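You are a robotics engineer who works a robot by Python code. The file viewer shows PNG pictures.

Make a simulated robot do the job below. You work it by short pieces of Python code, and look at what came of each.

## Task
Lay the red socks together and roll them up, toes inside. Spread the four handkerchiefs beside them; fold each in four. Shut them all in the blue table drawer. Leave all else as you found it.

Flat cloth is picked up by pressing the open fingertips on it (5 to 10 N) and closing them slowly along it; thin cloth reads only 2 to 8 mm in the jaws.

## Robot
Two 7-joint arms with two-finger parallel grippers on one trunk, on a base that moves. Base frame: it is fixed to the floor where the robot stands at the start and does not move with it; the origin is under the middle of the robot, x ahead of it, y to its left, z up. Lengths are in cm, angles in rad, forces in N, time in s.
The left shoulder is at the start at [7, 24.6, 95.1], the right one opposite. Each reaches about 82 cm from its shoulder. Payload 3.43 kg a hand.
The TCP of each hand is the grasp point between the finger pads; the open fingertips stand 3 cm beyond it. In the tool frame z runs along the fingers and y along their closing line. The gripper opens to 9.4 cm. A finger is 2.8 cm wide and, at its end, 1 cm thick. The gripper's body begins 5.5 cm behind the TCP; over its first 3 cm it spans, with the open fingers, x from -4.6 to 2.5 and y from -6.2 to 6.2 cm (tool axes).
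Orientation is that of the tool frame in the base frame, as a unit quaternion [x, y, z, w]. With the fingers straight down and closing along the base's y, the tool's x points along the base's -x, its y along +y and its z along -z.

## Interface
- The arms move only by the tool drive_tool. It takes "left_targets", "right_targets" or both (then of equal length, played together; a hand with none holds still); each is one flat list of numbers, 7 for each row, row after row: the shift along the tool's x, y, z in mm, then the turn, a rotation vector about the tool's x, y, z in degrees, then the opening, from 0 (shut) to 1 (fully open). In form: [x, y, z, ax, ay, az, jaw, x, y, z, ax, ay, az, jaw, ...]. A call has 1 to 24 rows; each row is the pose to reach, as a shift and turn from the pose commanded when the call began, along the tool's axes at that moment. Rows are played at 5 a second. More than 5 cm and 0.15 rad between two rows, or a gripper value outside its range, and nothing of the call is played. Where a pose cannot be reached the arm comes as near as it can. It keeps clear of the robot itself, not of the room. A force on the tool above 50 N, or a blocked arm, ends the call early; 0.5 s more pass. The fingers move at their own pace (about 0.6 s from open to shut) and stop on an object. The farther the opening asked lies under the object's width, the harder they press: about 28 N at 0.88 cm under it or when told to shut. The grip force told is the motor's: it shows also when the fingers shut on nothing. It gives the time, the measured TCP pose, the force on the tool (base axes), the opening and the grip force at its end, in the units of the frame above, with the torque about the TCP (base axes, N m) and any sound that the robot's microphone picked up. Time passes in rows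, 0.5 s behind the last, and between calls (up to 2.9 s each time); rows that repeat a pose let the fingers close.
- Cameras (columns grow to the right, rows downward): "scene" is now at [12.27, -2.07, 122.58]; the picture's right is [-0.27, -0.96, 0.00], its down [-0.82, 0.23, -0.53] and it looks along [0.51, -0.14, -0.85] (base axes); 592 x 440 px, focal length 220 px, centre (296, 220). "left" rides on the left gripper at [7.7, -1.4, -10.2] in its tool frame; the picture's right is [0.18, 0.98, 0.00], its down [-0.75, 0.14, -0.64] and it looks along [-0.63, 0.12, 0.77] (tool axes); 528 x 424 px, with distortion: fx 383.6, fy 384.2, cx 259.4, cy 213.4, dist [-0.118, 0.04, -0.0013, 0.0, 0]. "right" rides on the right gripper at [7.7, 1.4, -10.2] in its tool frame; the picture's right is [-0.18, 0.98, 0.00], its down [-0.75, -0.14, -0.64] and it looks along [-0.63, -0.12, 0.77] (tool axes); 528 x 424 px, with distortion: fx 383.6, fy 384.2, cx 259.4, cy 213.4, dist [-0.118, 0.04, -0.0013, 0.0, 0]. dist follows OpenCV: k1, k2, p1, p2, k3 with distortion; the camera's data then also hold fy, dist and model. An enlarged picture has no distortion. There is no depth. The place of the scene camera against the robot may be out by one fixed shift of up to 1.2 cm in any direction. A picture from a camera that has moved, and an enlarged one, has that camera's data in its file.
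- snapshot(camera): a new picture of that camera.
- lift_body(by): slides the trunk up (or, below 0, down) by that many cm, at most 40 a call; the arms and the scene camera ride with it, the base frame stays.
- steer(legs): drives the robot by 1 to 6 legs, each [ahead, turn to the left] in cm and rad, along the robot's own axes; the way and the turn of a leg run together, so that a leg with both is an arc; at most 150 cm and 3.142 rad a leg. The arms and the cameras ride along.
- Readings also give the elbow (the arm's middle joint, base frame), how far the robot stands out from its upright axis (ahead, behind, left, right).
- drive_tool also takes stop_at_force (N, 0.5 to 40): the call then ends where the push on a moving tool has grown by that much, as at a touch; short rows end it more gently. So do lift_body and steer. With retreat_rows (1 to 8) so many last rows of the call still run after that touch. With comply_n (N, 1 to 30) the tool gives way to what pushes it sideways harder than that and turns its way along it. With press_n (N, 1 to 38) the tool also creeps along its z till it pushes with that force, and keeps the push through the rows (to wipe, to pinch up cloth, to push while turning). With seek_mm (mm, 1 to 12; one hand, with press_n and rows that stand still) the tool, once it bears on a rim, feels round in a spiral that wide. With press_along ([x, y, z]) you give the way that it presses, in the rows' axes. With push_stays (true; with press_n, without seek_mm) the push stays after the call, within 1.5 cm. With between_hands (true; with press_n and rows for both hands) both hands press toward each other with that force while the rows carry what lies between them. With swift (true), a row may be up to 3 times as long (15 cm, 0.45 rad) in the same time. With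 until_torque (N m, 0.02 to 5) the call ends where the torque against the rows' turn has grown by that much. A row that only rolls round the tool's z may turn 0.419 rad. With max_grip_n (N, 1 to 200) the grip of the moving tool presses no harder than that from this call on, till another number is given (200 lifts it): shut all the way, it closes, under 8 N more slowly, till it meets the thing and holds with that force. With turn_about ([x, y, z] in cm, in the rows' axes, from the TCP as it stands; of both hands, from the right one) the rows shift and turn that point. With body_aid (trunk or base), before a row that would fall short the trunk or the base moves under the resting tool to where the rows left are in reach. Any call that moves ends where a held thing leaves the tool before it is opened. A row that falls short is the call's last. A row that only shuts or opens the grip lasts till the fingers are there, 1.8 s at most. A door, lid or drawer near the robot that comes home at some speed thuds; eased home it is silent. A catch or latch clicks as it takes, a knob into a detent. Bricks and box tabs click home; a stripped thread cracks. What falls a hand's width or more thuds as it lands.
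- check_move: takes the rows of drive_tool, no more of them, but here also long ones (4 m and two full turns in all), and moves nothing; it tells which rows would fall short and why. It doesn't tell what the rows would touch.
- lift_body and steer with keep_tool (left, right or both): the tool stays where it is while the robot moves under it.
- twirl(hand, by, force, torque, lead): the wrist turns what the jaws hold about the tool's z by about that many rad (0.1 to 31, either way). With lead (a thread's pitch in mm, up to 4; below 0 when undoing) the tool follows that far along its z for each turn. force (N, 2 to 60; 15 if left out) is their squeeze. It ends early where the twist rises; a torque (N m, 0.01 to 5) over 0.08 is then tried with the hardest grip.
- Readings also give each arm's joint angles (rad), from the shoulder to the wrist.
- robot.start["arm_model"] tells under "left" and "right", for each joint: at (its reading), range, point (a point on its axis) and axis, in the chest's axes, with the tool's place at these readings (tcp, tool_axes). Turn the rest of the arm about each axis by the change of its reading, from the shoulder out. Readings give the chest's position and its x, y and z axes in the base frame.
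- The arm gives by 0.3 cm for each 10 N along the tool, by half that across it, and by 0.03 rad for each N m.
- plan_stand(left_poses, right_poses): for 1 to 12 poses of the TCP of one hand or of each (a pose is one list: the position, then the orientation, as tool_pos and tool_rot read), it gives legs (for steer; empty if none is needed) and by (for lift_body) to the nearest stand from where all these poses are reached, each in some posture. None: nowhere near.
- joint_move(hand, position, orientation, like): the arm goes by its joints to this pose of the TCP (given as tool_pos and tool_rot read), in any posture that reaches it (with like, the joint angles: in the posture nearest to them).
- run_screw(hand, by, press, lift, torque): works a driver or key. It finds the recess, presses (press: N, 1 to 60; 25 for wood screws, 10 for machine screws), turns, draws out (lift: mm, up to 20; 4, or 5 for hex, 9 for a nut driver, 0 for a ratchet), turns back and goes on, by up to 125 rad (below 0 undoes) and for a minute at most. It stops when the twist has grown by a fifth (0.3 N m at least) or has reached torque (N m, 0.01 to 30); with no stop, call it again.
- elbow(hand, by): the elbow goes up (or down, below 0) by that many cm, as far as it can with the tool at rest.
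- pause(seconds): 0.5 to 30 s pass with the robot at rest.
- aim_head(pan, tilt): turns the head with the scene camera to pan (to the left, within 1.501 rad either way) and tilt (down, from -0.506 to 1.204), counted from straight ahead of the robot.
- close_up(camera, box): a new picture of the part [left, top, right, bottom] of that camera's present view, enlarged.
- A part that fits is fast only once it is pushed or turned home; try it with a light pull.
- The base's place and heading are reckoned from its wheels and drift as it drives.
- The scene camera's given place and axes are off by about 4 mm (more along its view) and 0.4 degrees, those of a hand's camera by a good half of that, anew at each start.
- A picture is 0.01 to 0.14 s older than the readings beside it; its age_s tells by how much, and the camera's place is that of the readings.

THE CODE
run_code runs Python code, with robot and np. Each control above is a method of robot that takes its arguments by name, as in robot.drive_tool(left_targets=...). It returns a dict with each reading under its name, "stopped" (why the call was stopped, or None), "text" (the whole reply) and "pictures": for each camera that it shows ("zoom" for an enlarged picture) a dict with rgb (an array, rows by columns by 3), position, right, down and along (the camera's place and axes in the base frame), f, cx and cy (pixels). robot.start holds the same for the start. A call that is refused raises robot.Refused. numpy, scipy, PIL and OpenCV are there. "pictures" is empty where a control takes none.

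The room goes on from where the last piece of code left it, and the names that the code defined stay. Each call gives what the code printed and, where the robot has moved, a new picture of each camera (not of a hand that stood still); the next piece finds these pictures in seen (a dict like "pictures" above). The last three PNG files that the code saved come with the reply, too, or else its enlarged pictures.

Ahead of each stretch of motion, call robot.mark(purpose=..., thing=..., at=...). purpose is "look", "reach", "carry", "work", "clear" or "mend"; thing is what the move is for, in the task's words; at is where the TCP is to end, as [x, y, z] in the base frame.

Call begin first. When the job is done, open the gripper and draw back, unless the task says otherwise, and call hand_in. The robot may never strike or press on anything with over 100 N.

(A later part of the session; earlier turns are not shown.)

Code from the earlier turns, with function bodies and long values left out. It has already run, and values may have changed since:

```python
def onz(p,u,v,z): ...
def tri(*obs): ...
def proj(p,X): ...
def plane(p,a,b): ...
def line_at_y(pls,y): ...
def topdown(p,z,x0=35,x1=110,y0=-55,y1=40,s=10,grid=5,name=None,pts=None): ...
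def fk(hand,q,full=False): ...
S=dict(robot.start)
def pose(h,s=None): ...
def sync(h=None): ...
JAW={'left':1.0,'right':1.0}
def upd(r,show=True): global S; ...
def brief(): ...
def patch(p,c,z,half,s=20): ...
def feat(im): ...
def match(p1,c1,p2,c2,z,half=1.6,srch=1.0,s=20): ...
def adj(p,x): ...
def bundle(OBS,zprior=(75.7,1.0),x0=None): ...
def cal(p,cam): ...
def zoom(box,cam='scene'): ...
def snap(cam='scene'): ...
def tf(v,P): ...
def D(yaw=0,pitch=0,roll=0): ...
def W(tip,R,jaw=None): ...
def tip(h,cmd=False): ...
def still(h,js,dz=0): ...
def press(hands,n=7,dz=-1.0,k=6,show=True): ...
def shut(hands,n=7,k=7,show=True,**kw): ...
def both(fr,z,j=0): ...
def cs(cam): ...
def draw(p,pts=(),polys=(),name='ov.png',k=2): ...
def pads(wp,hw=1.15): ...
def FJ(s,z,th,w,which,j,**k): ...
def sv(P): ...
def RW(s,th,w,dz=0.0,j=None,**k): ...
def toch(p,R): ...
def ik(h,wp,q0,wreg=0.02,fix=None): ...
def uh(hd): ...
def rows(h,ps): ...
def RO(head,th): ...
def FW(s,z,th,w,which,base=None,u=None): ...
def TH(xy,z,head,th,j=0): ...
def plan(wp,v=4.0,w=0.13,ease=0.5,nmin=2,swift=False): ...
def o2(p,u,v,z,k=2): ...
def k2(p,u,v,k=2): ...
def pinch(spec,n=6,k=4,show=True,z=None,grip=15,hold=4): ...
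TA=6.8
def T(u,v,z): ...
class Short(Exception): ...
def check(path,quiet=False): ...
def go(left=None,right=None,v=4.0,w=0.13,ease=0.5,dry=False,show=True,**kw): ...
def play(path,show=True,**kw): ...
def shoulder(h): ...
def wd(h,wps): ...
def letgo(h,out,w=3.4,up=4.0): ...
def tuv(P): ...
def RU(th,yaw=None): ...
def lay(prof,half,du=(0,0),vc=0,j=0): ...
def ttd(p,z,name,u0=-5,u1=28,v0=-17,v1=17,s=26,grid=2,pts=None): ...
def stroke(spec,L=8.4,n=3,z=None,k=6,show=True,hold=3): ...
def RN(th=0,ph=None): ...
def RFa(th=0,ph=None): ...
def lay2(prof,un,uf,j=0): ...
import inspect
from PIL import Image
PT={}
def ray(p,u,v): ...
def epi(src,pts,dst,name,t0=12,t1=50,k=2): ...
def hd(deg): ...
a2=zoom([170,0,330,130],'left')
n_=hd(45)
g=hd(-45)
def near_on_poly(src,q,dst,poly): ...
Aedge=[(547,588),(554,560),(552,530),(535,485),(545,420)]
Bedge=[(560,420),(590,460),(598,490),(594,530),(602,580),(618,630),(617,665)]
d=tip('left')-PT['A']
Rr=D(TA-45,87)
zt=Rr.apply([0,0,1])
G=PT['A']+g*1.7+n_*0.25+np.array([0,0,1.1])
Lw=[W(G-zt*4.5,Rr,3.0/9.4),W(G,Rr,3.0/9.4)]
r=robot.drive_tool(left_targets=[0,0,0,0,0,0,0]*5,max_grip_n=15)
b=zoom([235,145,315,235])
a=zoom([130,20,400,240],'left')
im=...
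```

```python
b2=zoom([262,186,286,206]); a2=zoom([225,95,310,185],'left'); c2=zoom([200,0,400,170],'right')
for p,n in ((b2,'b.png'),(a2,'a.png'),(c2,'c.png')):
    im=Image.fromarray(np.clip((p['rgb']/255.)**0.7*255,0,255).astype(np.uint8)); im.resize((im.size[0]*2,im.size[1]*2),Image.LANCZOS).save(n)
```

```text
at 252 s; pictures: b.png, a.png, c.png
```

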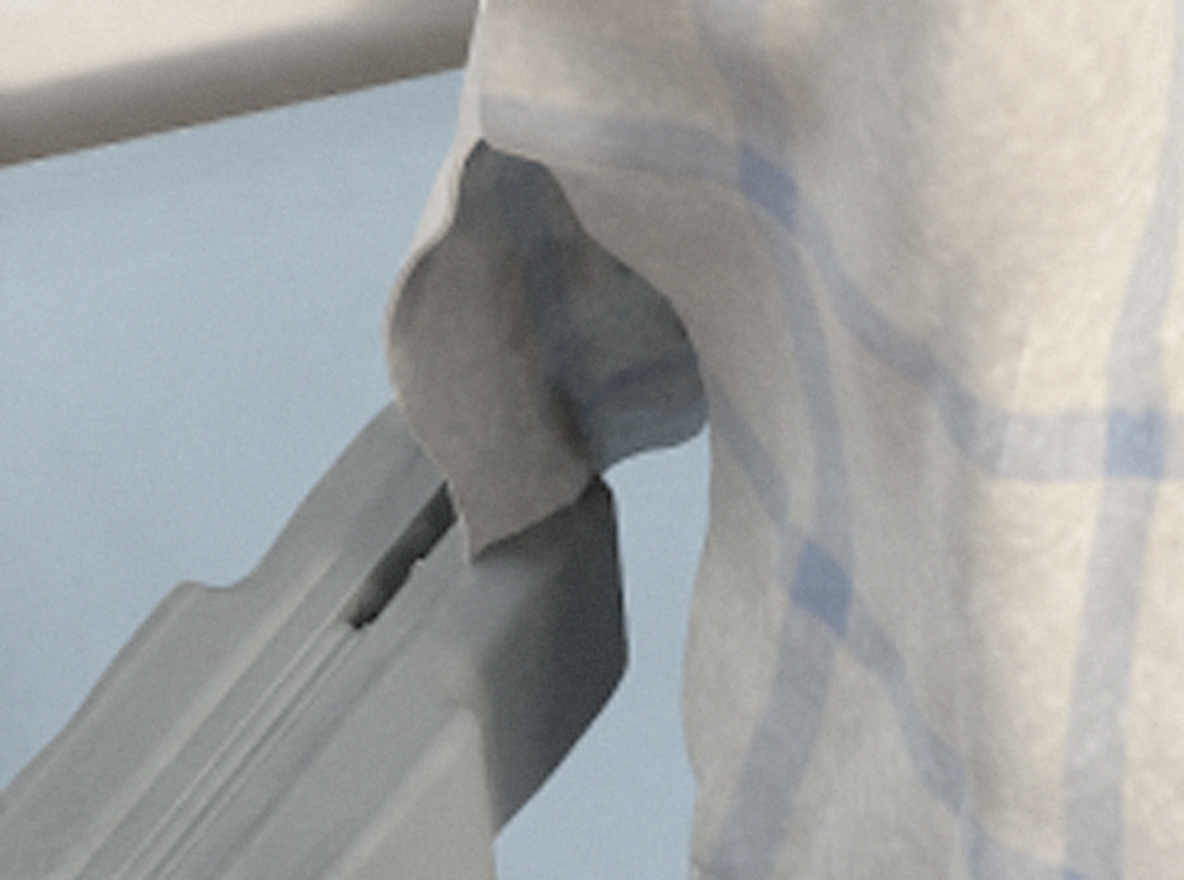

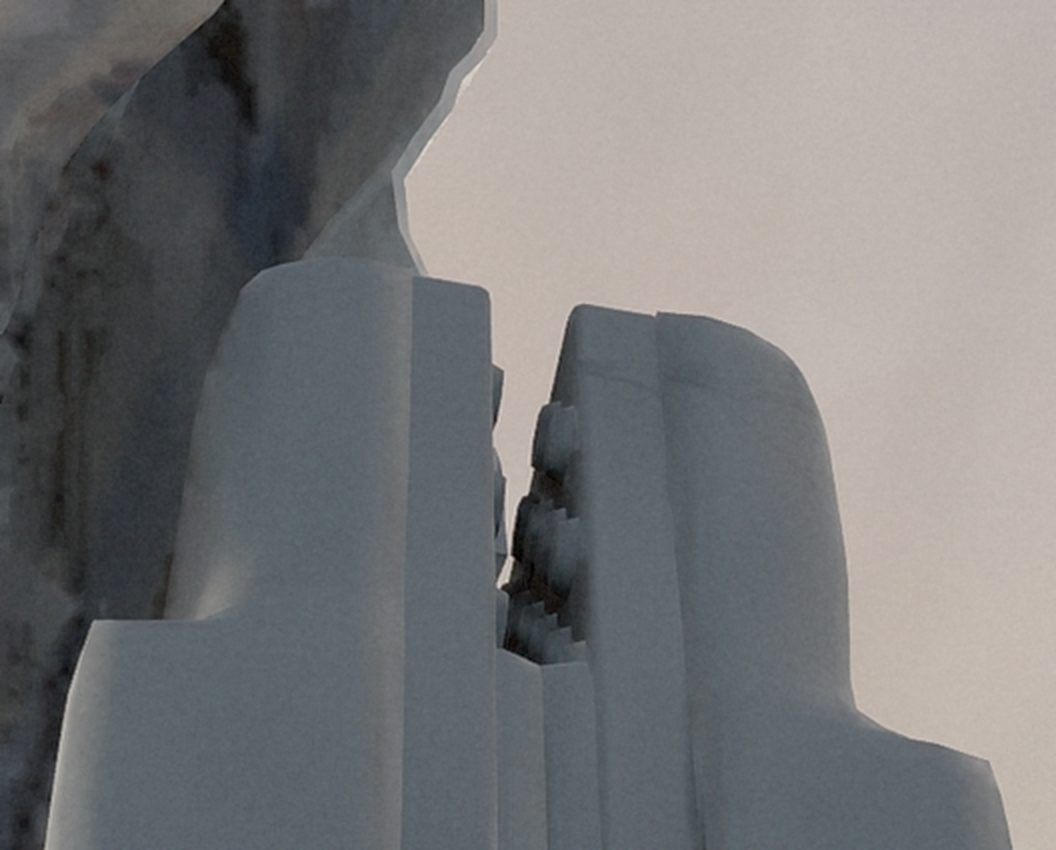

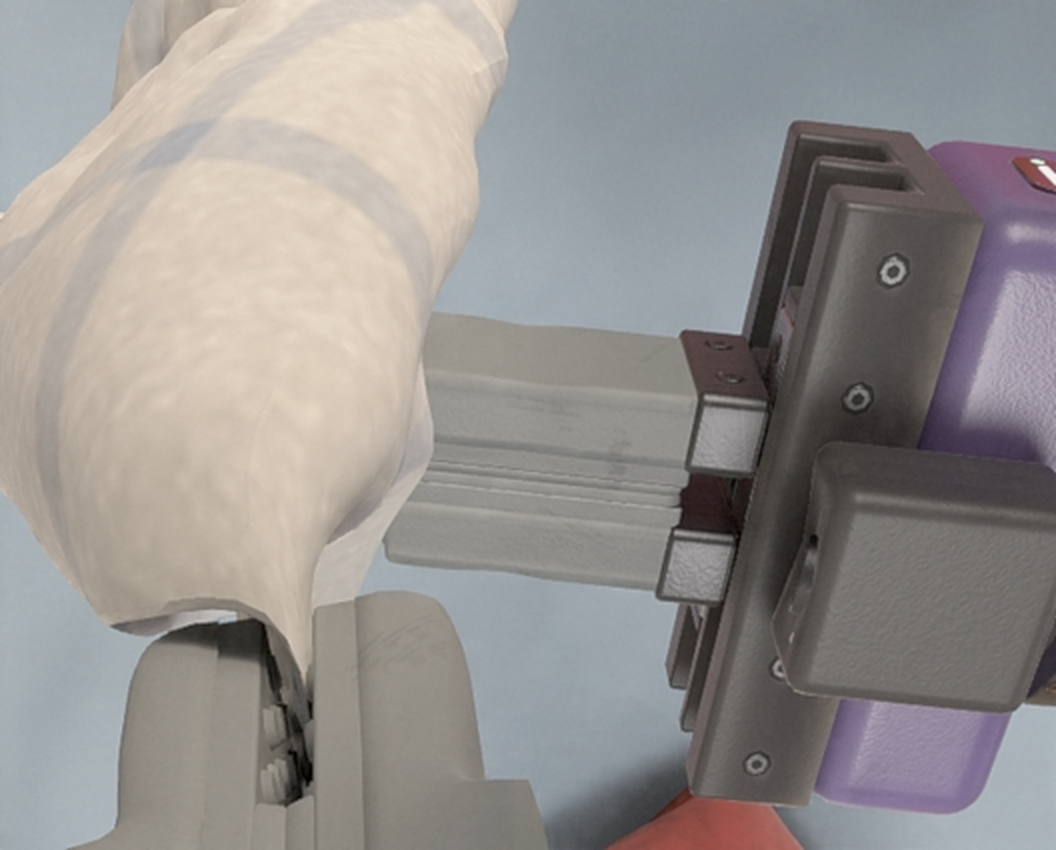

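```python
r=robot.snapshot(camera='left')
print(r['text'][:1500])
print([k for k in r.keys()])
```

```text
taken
['stopped', 'text', 'taken', 'pictures']
at 252 s; pictures: none, as the robot has not moved
```

```python
R2=D(TA-58,87); z2=R2.apply([0,0,1])
Lw=[W(G-zt*2.6,D(TA-50,87),0.05),W(G-zt*2.6-z2*2.4,R2,4.0/9.4)]
robot.mark(purpose='mend',thing='white handkerchief',at=list(map(float,Lw[-1][0])))
go(left=Lw,v=1.5,w=0.1)
b=zoom([255,175,295,215]); a=zoom([150,0,350,160],'left')
for p,n in ((b,'b.png'),(a,'a.png')):
    im=Image.fromarray(np.clip((p['rgb']/255.)**0.7*255,0,255).astype(np.uint8)); im.resize((im.size[0]*2,im.size[1]*2),Image.LANCZOS).save(n)
```

```text
t 253.5 stopped: None
  left pos [71.3   1.99 92.06] z [ 0.62 -0.78 -0.05] y [ 0.78  0.62 -0.  ] F [-1.3 -3.5 -2.3] w 4.03 gf 0.1 q [ 1.2   0.85  1.23  2.   -1.54  0.55 -0.76]
  right pos [ 73.71  -5.66 111.11] z [-0. -0. -1.] y [-0.92  0.39  0.  ] F [ 0.3  1.1 -0.2] w 0.22 gf 14.8 q [2.55 0.24 0.74 1.66 2.13 1.44 2.48]
at 255 s; pictures: scene, left, b.png, a.png
```

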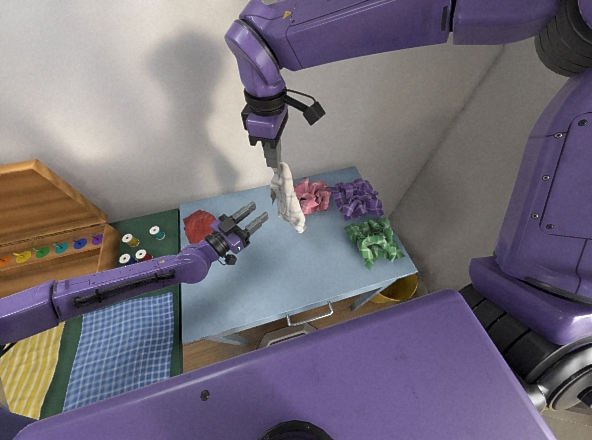

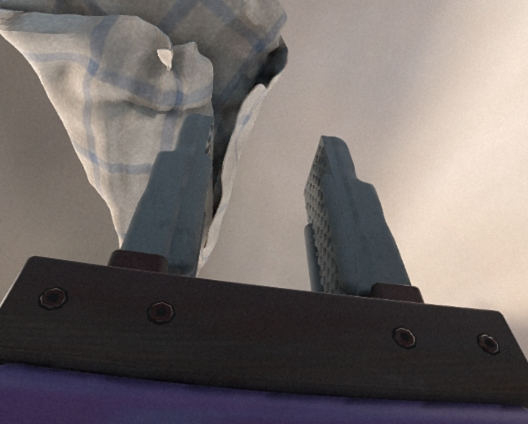

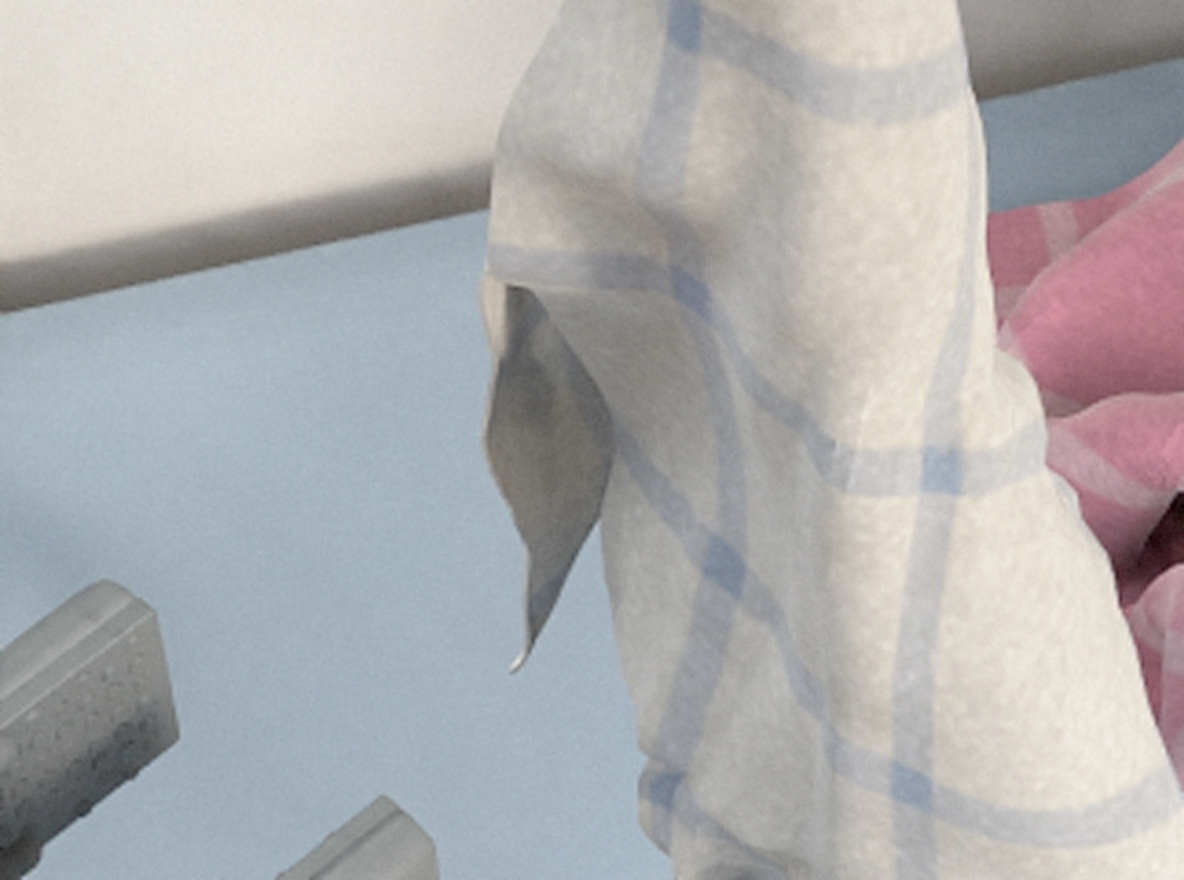

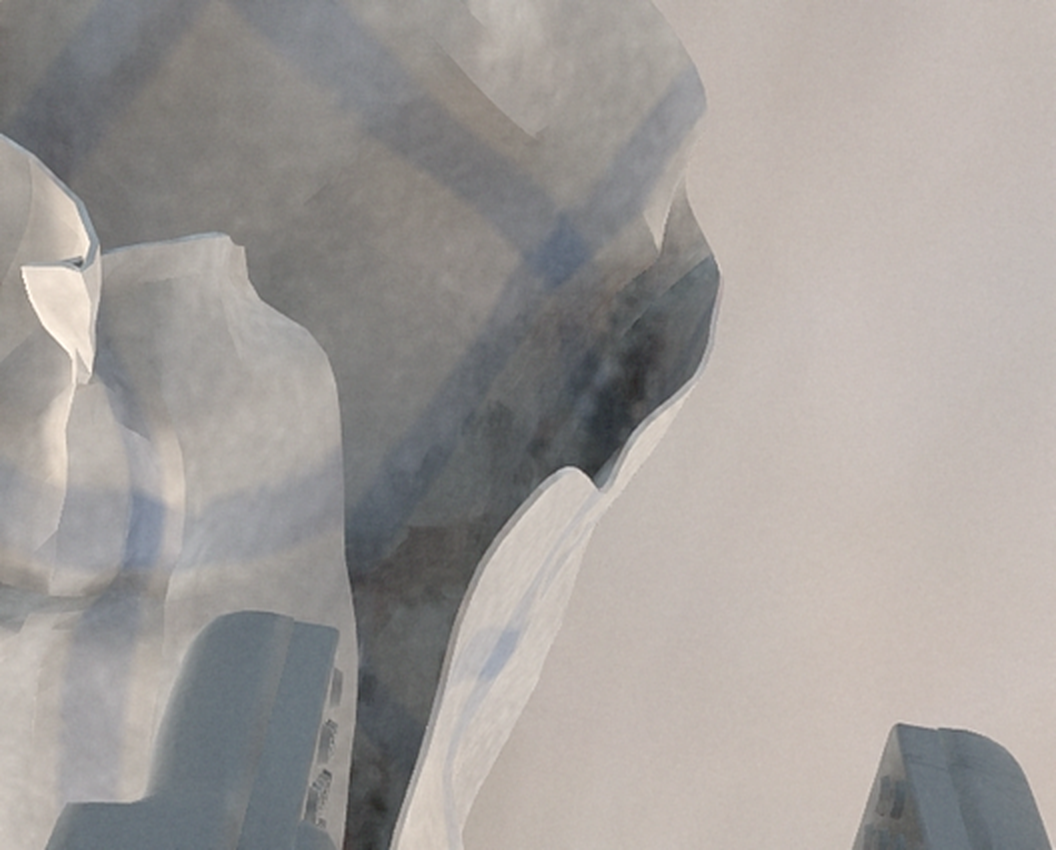

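```python
P,res=tri(k2(b,515,672),k2(a,570,468)); PT['A']=P; print(P,res,tuv(P))
g=hd(-58); n_=hd(32)
Aedge=[(515,672),(527,640),(527,550),(485,445),(497,360),(483,290)]
Cedge=[(515,672),(530,650),(565,590),(602,520),(640,470)]
Bedge=[(530,290),(600,390),(612,430),(602,520),(612,610),(638,700),(640,750),(640,830)]
for q in [(525,505),(478,575),(445,680),(420,770),(397,845)]:
    P,r_,pt=near_on_poly(a,q,b,Aedge); d=P-PT['A']; print('A',q,pt.round(),round(r_,2),'along %.1f lat %.1f z %.1f'%(d@g,d@n_,P[2]))
for q in [(600,488),(635,425),(695,380)]:
    P,r_,pt=near_on_poly(a,q,b,Cedge); d=P-PT['A']; print('C',q,pt.round(),round(r_,2),'along %.1f lat %.1f z %.1f'%(d@g,d@n_,P[2]))
for q in [(325,350),(342,450),(347,560),(357,660),(350,780)]:
    P,r_,pt=near_on_poly(a,q,b,Bedge); d=P-PT['A']; print('B',q,pt.round(),round(r_,2),'along %.1f lat %.1f z %.1f'%(d@g,d@n_,P[2]))
d=tip('left')-PT['A']; print(d@g,d@n_,d[2])
# check finger position against the scene picture
Pf,res=tri(k2(b,385,798),k2(a,338,628)); print('near finger', res, (Pf-tip('left'))@np.array([g,n_,[0,0,1]]).T)
Pf,res=tri(k2(b,178,738),k2(a,898,724)); print('far finger', res, (Pf-tip('left'))@np.array([g,n_,[0,0,1]]).T)
```

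```text
[75.22 -3.43 90.49] [0.01, 0.01] [20.91 -3.93 90.49]
A (525, 505) [515. 672.] 0.08 along -0.2 lat -0.3 z 90.9
A (478, 575) [515. 672.] 0.06 along -0.4 lat -0.6 z 91.5
A (445, 680) [527. 636.] 0.01 along -0.4 lat -0.8 z 92.5
A (420, 770) [527. 590.] 0.0 along -0.3 lat -0.9 z 93.5
A (397, 845) [527. 559.] 0.01 along -0.3 lat -1.0 z 94.4
C (600, 488) [602. 520.] 0.01 along 2.2 lat 0.5 z 91.3
C (635, 425) [587. 548.] 0.0 along 2.1 lat 0.7 z 90.6
C (695, 380) [600. 524.] 0.08 along 2.7 lat 1.2 z 90.2
B (325, 350) [640. 790.] 0.0 along 0.0 lat -2.3 z 89.9
B (342, 450) [639. 728.] 0.0 along 0.3 lat -2.0 z 90.8
B (347, 560) [630. 673.] 0.01 along 0.4 lat -1.9 z 91.8
B (357, 660) [615. 619.] 0.01 along 0.4 lat -1.7 z 92.8
B (350, 780) [606. 552.] 0.0 along 0.5 lat -1.6 z 94.2
-3.685507756914375 0.3205241535521844 1.4049914799410033
near finger [0.55, 0.55] [ 0.75 -1.58 -0.53]
far finger [0.01, 0.01] [-0.15  2.2  -1.22]
at 255 s; pictures: none, as the robot has not moved
```

```python
g=hd(-48); n_=hd(42)
Rr=D(TA-48,87); zt=Rr.apply([0,0,1])
G=PT['A']+g*1.6+n_*0.15+np.array([0,0,1.4])
Lw=[W(G-zt*3.2,Rr,3.0/9.4),W(G,Rr,3.0/9.4)]
robot.mark(purpose='mend',thing='white handkerchief',at=list(map(float,Lw[-1][0])))
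go(left=Lw,v=[1.5,1.2],w=0.1,show=False)
a0=zoom([190,60,350,190],'left')
r=robot.drive_tool(left_targets=[0,0,0,0,0,0,0]*5,max_grip_n=15); upd(r,True); JAW['left']=0.0
b2=zoom([262,186,286,206]); a2=zoom([190,60,350,190],'left')
for p,n in ((a0,'a0.png'),(b2,'b.png'),(a2,'a.png')):
    im=Image.fromarray(np.clip((p['rgb']/255.)**0.7*255,0,255).astype(np.uint8)); im.resize((im.size[0]*3//2,im.size[1]*3//2),Image.LANCZOS).save(n)
```

```text
t 260.1 stopped: None
  left pos [74.44 -2.34 91.54] z [ 0.75 -0.66 -0.05] y [ 0.66  0.75 -0.  ] F [-2.  -3.3 -2.3] w 0.18 gf 13.7 q [ 1.15  0.64  1.27  1.91 -1.16  0.76 -1.2 ]
  right pos [ 73.71  -5.62 111.1 ] z [-0. -0. -1.] y [-0.92  0.39  0.  ] F [ 0.2  1.  -0.4] w 0.22 gf 14.4 q [2.55 0.24 0.74 1.66 2.13 1.45 2.48]
at 260 s; pictures: scene, left, a0.png, b.png, a.png
```

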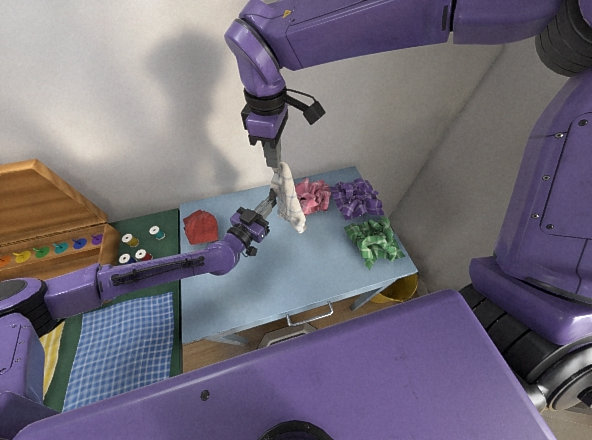

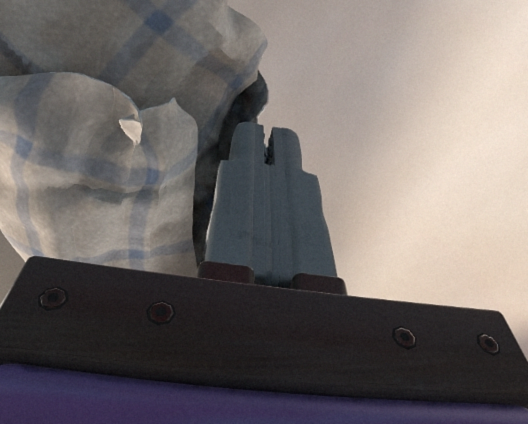

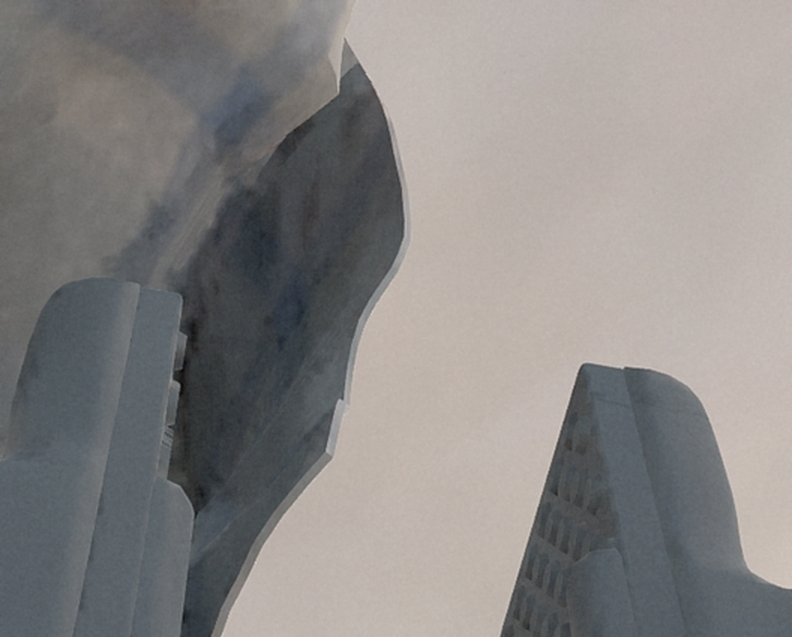

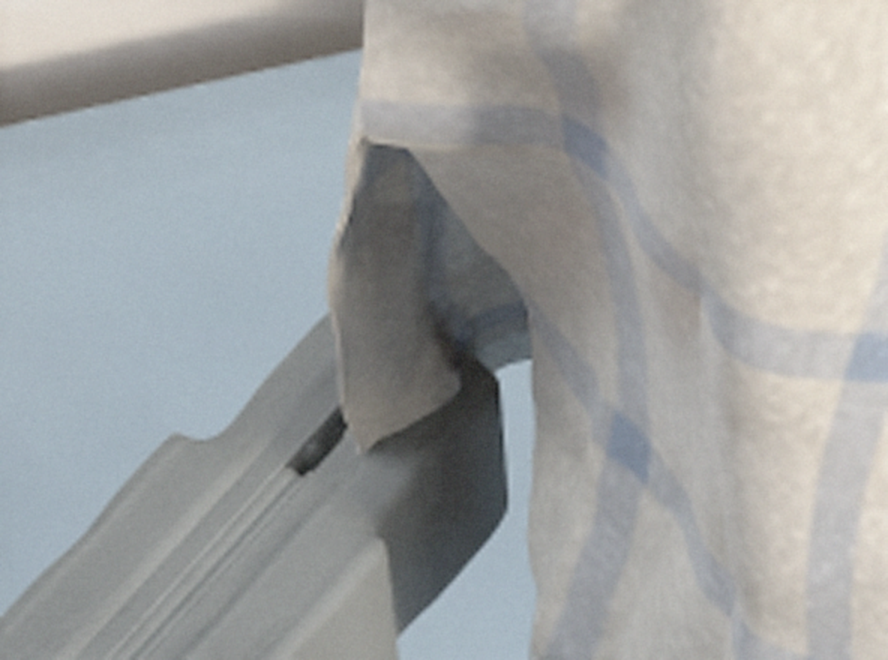

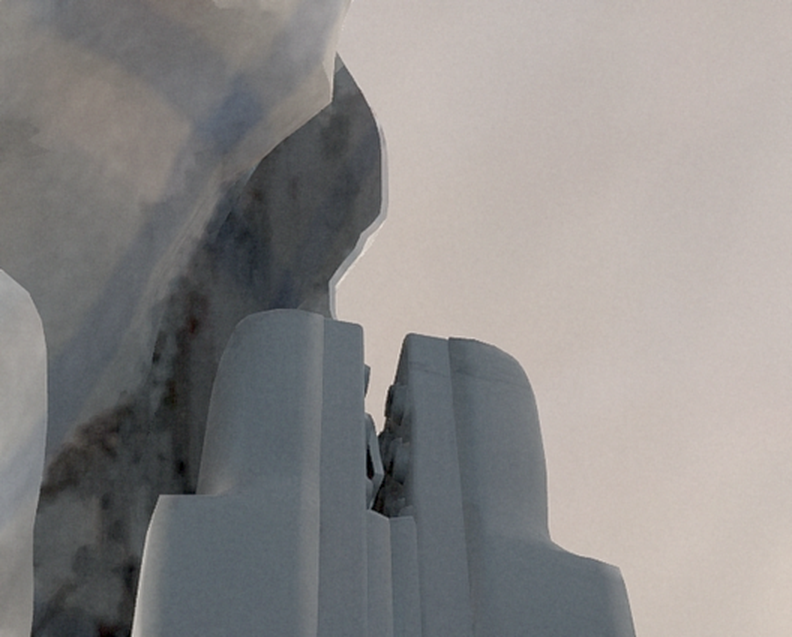

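```python
print(tuv(tip('left')),tuv(tip('right')))
from scipy.spatial.transform import Rotation as Rot, Slerp
def sl(R0,R1,s): return Slerp([0,1],Rot.concatenate([R0,R1]))(s)
RL0=D(TA-48,87); RL1=RU(45)
Lw=[W(T(22,0.5,92.5),sl(RL0,RL1,0.3),0),W(T(22,6,96),sl(RL0,RL1,0.65),0),W(T(22,9.8,100.5),RL1,0)]
Rw=[W(T(19.5,-7,107),D(TA-262),0),W(T(20.2,-7.7,104),D(TA-220),0),W(T(21,-7.7,100.5),D(TA-180),0)]
for l,r_ in zip(Lw,Rw):
    print(np.linalg.norm((l[0]+l[1].apply([0,0,3]))-(r_[0]+r_[1].apply([0,0,3]))))
robot.mark(purpose='work',thing='white handkerchief',at=list(map(float,Lw[-1][0])))
go(left=Lw,right=Rw,v=3.5,w=0.15)
b=zoom([215,145,325,235])
Image.fromarray(b['rgb']).resize((1184,880),Image.LANCZOS).save('b.png')
```

```text
[22.26 -4.99 91.38] [ 19.13  -5.94 108.1 ]
16.515144564913744
15.966527487215247
17.528548142958105
t 264.1 stopped: None
  left pos [ 77.03  10.64 102.16] z [-0.7  -0.08 -0.71] y [ 0.7   0.09 -0.71] F [3.4 4.  1.8] w 0.18 gf 14.1 q [ 1.8  -0.15  0.47  0.51  1.16 -2.87  0.14]
  right pos [ 75.87  -7.05 103.06] z [-0.   -0.01 -1.  ] y [ 0.12 -0.99  0.01] F [-0.2  0.6 -0.5] w 0.22 gf 13.4 q [2.27 0.36 0.85 1.68 1.84 1.39 0.54]
at 265 s; pictures: scene, right, left, b.png
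```

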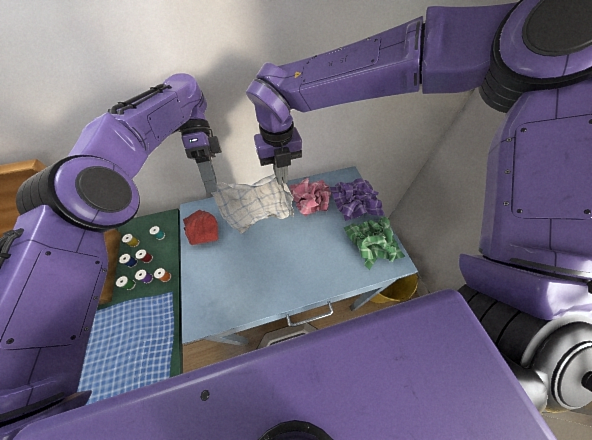

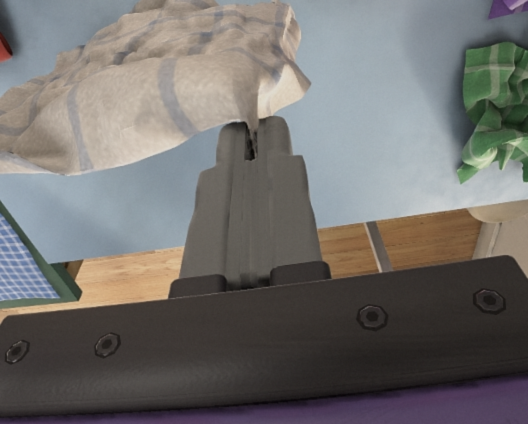

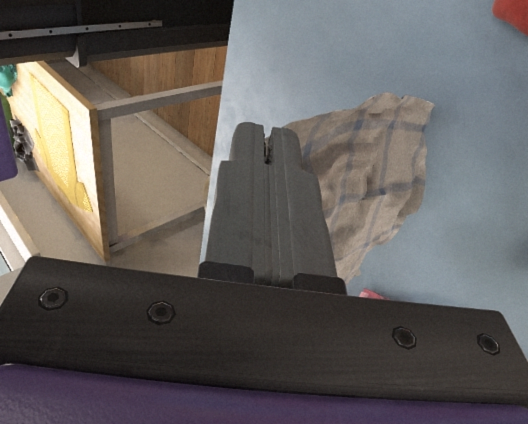

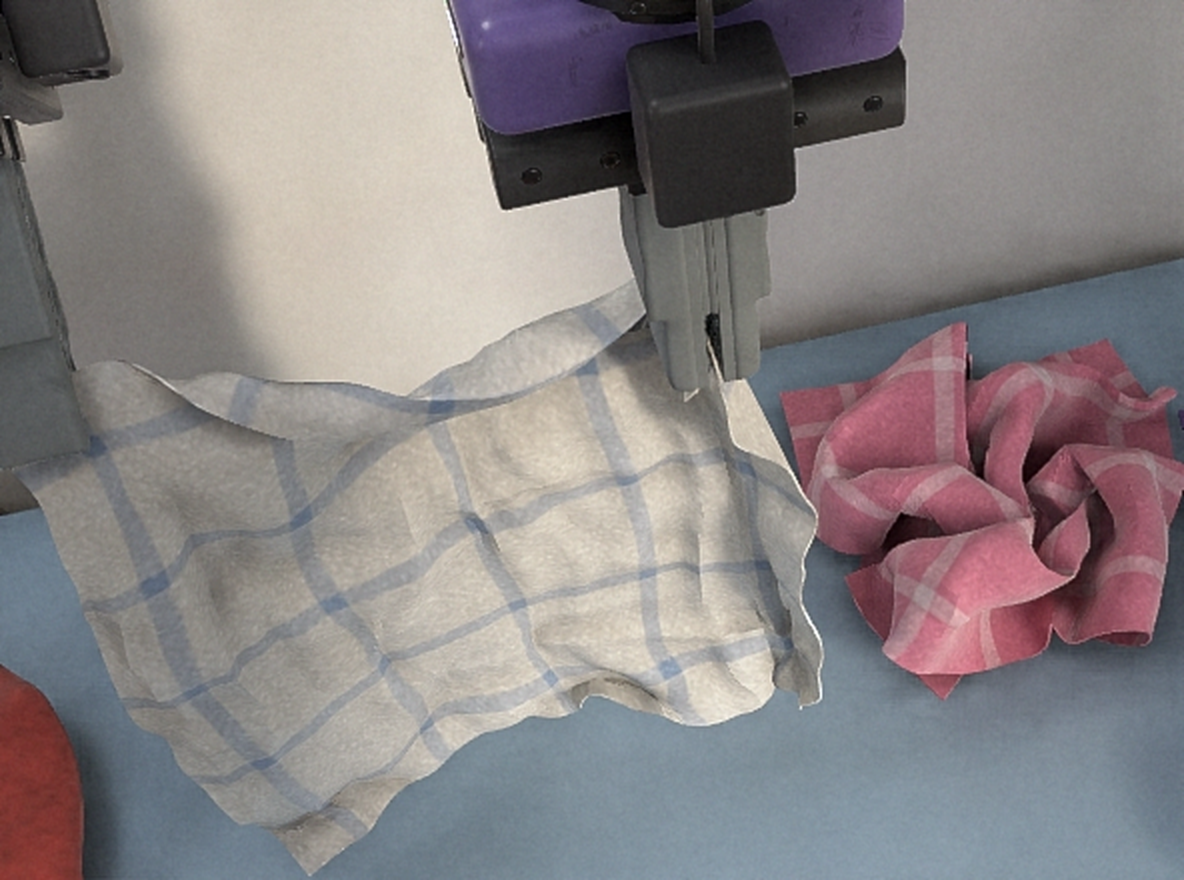

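```python
print(S['text'][:1500] if 'text' in S else S.keys())
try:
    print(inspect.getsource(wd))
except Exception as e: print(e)
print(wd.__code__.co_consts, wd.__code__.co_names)
Lw=[W(T(21.5,10.1,101.5),RU(0),0),W(T(22,10.4,102.5),RU(-40),0)]
Rw=[W(T(21,-7.7,101.5),D(TA-180),0),W(T(21,-7.8,102.5),D(TA-180),0)]
r=go(left=Lw,right=Rw,v=3.5,w=0.15,dry=True)
print(wd('left',Lw))
```

```text
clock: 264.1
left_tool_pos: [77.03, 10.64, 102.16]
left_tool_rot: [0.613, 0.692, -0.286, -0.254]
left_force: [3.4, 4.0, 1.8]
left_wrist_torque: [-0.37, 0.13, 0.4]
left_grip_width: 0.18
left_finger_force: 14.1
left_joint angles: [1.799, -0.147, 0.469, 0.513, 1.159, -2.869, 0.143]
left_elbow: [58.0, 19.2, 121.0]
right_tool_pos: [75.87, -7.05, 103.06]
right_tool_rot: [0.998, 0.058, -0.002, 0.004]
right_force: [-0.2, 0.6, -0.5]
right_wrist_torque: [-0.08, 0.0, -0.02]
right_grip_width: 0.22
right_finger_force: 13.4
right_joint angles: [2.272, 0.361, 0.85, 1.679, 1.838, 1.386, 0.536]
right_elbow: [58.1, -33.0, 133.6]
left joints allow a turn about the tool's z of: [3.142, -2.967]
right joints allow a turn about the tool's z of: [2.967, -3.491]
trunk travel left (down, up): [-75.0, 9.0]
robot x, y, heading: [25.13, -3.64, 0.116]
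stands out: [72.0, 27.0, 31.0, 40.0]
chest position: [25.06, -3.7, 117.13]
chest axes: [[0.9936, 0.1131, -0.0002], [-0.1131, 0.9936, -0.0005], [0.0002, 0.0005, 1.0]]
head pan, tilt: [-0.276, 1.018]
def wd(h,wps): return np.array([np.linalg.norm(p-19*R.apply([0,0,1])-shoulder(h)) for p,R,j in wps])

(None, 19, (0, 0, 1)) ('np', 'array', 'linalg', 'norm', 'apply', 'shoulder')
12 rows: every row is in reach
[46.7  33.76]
at 265 s; pictures: scene
```

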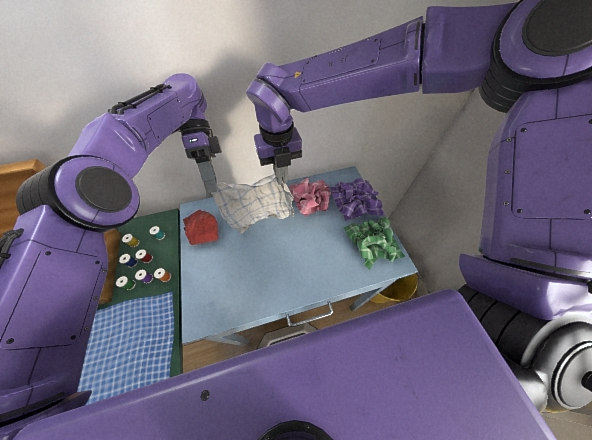

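```python
Lw=[W(T(21,10.1,101.5),RU(0),0),W(T(21.6,10.4,102.5),RU(-40),0)]
Rw=[W(T(20.6,-7.7,101.5),D(TA-180),0),W(T(20.6,-7.8,102.5),D(TA-180),0)]
robot.mark(purpose='work',thing='white handkerchief',at=list(map(float,Lw[-1][0])))
go(left=Lw,right=Rw,v=3.5,w=0.15)
b=zoom([215,145,325,235])
Image.fromarray(b['rgb']).resize((1184,880),Image.LANCZOS).save('b.png')
```

```text
t 268.2 stopped: None
  left pos [ 72.47  10.71 104.33] z [ 0.63  0.07 -0.77] y [0.77 0.09 0.64] F [-1.5 -2.8 -2. ] w 0.18 gf 14.3 q [ 2.96 -0.29  0.42  2.21 -1.3  -0.18  0.31]
  right pos [ 75.49  -7.27 105.06] z [-0.   -0.01 -1.  ] y [ 0.12 -0.99  0.01] F [-0.4  1.1 -0.8] w 0.22 gf 14.3 q [2.31 0.38 0.86 1.69 1.85 1.43 0.5 ]
at 268 s; pictures: scene, right, left, b.png
```

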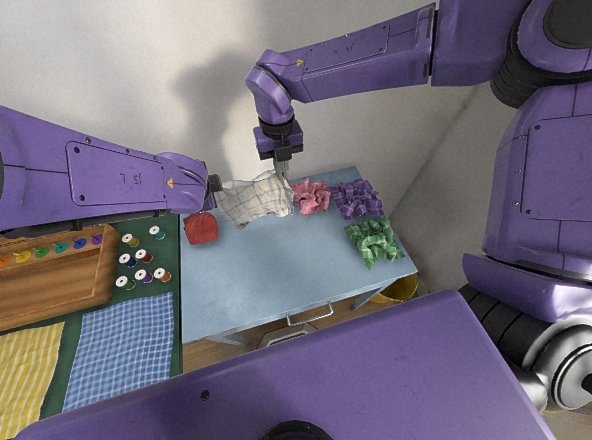

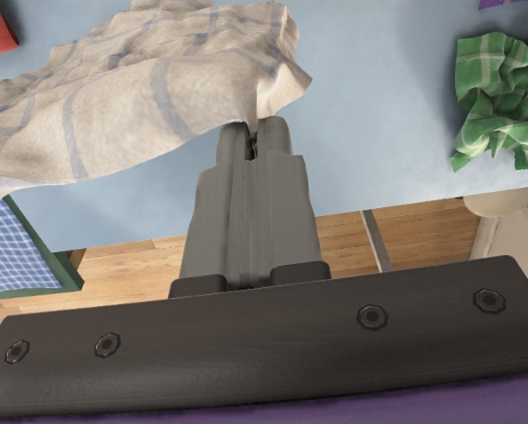

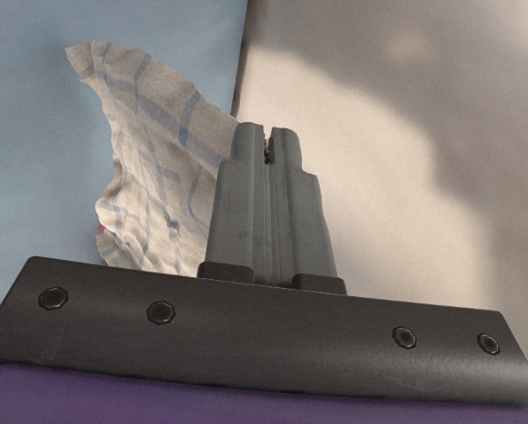

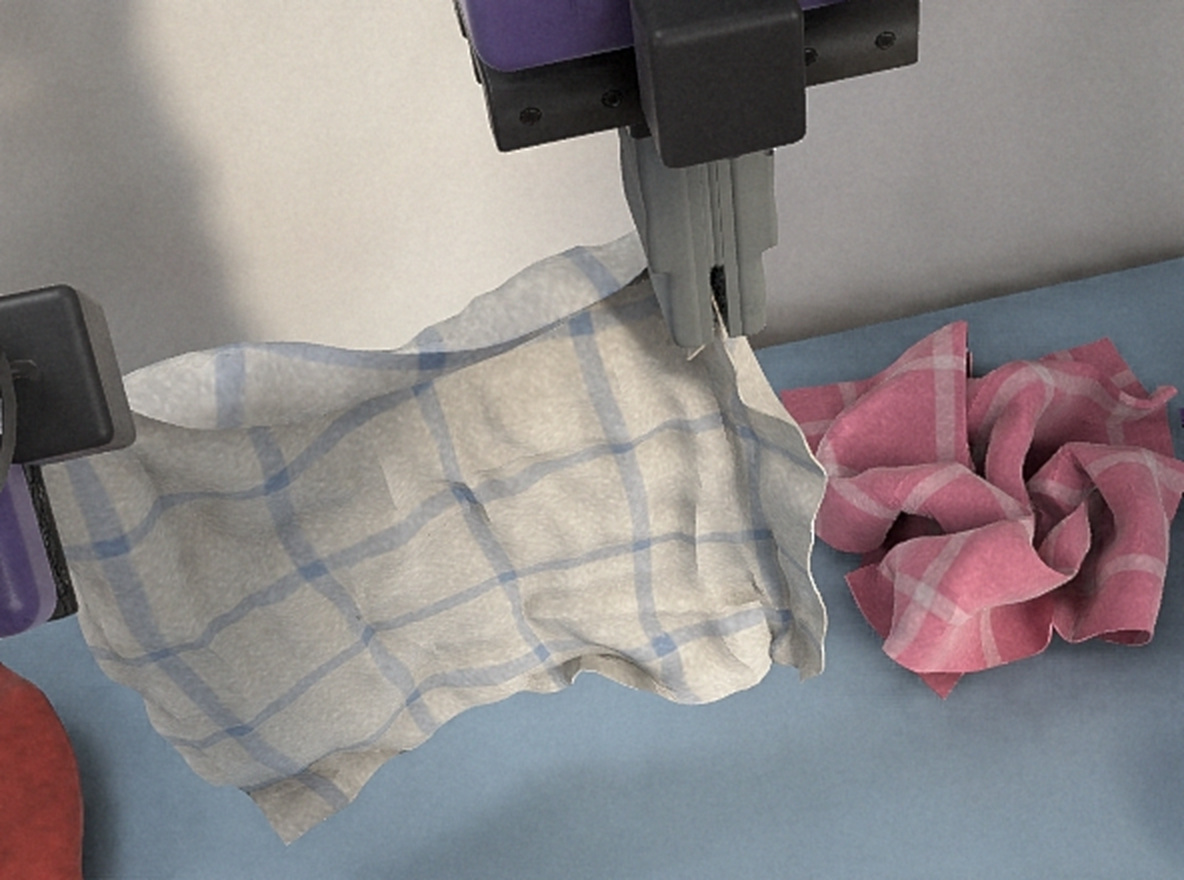

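```python
a=zoom([30,10,290,280],'left')
Image.fromarray(a['rgb']).resize((1056,850),Image.LANCZOS).save('a.png')
epi(b,[(288,843),(345,803),(245,790),(430,730),(580,672),(690,703),(808,682),(232,735)],a,'e2.png',t0=55,t1=85)
```

```text
at 268 s; pictures: a.png, e2.png
```

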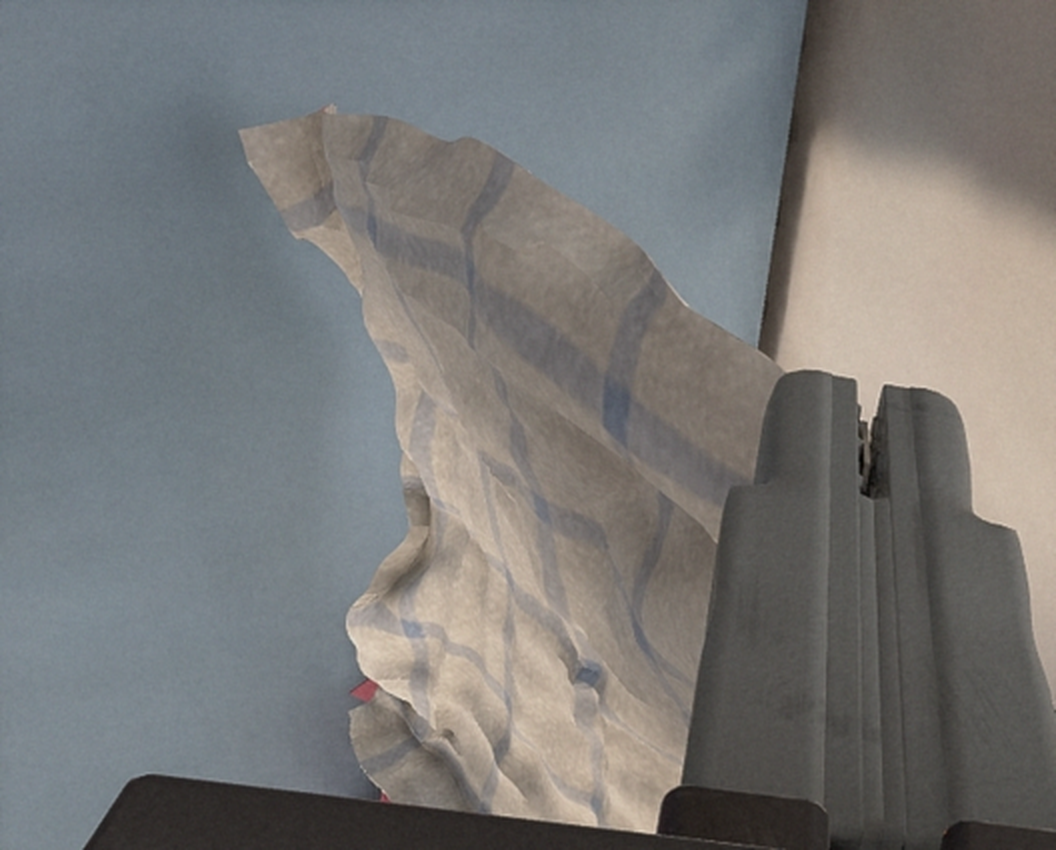

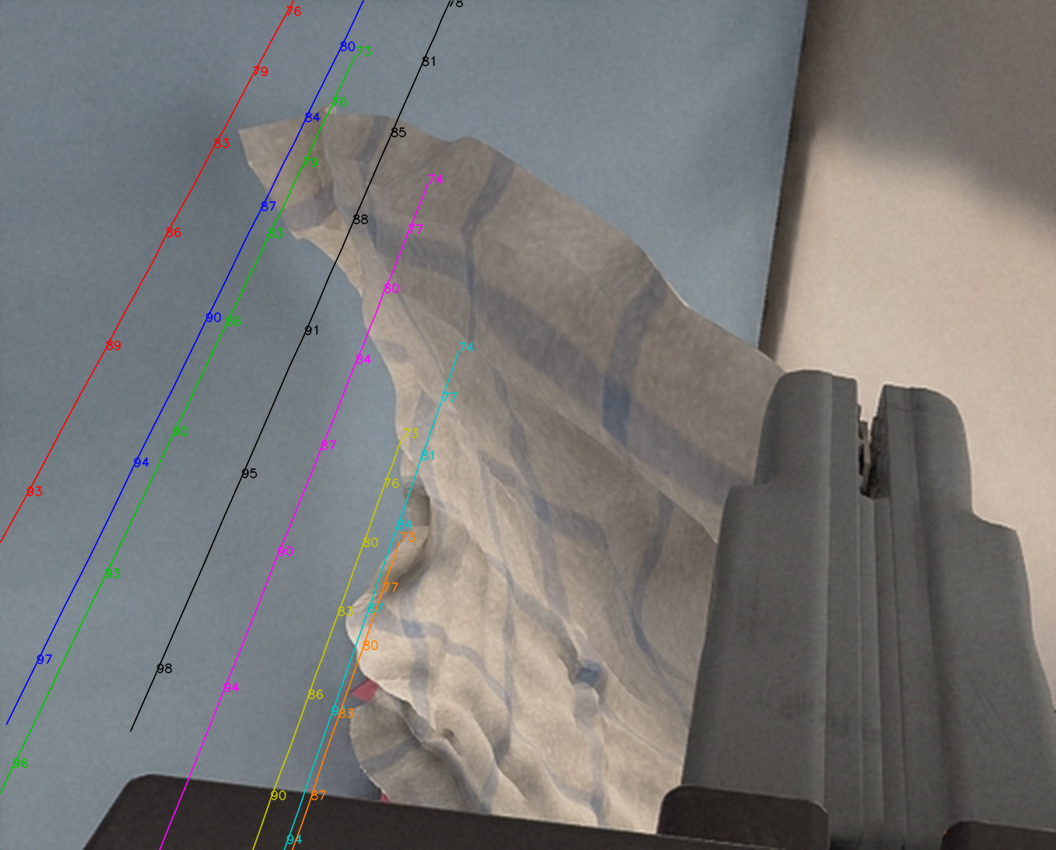

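```python
for k,o in {'cornerL':((b,288,843),(a,240,130)),'bendL':((b,245,790),(a,330,107)),'s1':((b,345,803),(a,288,222)),'s2':((b,430,730),(a,385,348)),'s3':((b,580,672),(a,408,485)),'s4':((b,690,703),(a,350,610)),'x41':((b,232,735),(a,375,232)),'x31':((b,150,652),(a,472,280)),'x21':((b,112,550),(a,615,410)),'x44':((b,662,645),(a,412,630))}.items():
    P,res=tri(*[k2(*x) for x in o]); print(k,res,np.round(tuv(P),1))
```

```text
cornerL [0.14, 0.14] [20.4  7.8 81.6]
bendL [0.16, 0.16] [22.1  8.7 82.8]
s1 [0.12, 0.12] [21.1  5.7 82. ]
s2 [0.26, 0.26] [22.9  2.4 82.7]
s3 [0.05, 0.05] [23.8 -2.8 82. ]
s4 [0.14, 0.14] [21.2 -6.1 82.8]
x41 [0.22, 0.22] [20.8  8.  88.1]
x31 [0.07, 0.07] [20.7  9.1 93.1]
x21 [0.05, 0.05] [20.9  8.9 97.6]
x44 [0.13, 0.13] [22.2 -5.6 85.1]
at 268 s; pictures: none, as the robot has not moved
```

```python
prof=[(23.5,99.2),(22.3,96.7),(18,94.4),(12,89),(5.5,82.3),(1.2,77.9),(-0.8,76.25)]
Rw=[W(T(u,-8.0,z),D(TA-180),0) for u,z in prof]
Lw=[W(T(u+1.0,10.2,max(z,77.1) if i<len(prof)-2 else z+0.85),RU(-38),0) for i,(u,z) in enumerate(prof)]
robot.mark(purpose='work',thing='white handkerchief',at=list(map(float,Rw[-1][0])))
go(left=Lw,right=Rw,v=[3,3,3.5,3.5,3,2,1.5],w=0.15)
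b=zoom([190,185,350,304])
Image.fromarray(b['rgb']).resize((1184,880),Image.LANCZOS).save('b.png')
```

```text
t 271.9 stopped: None
  left pos [51.2   8.01 79.14] z [ 0.61  0.07 -0.79] y [0.78 0.09 0.61] F [-1.5 -2.2 -1.9] w 0.18 gf 14.3 q [ 1.75 -0.15  0.56  2.37 -2.06 -1.69  1.82]
  right pos [ 54.2  -10.11  79.12] z [-0.   -0.01 -1.  ] y [ 0.13 -0.99  0.01] F [1.3 0.7 4. ] w 0.22 gf 14.1 q [1.94 0.19 0.6  2.26 1.06 0.77 1.82]
at 272 s; pictures: scene, right, left, b.png
```

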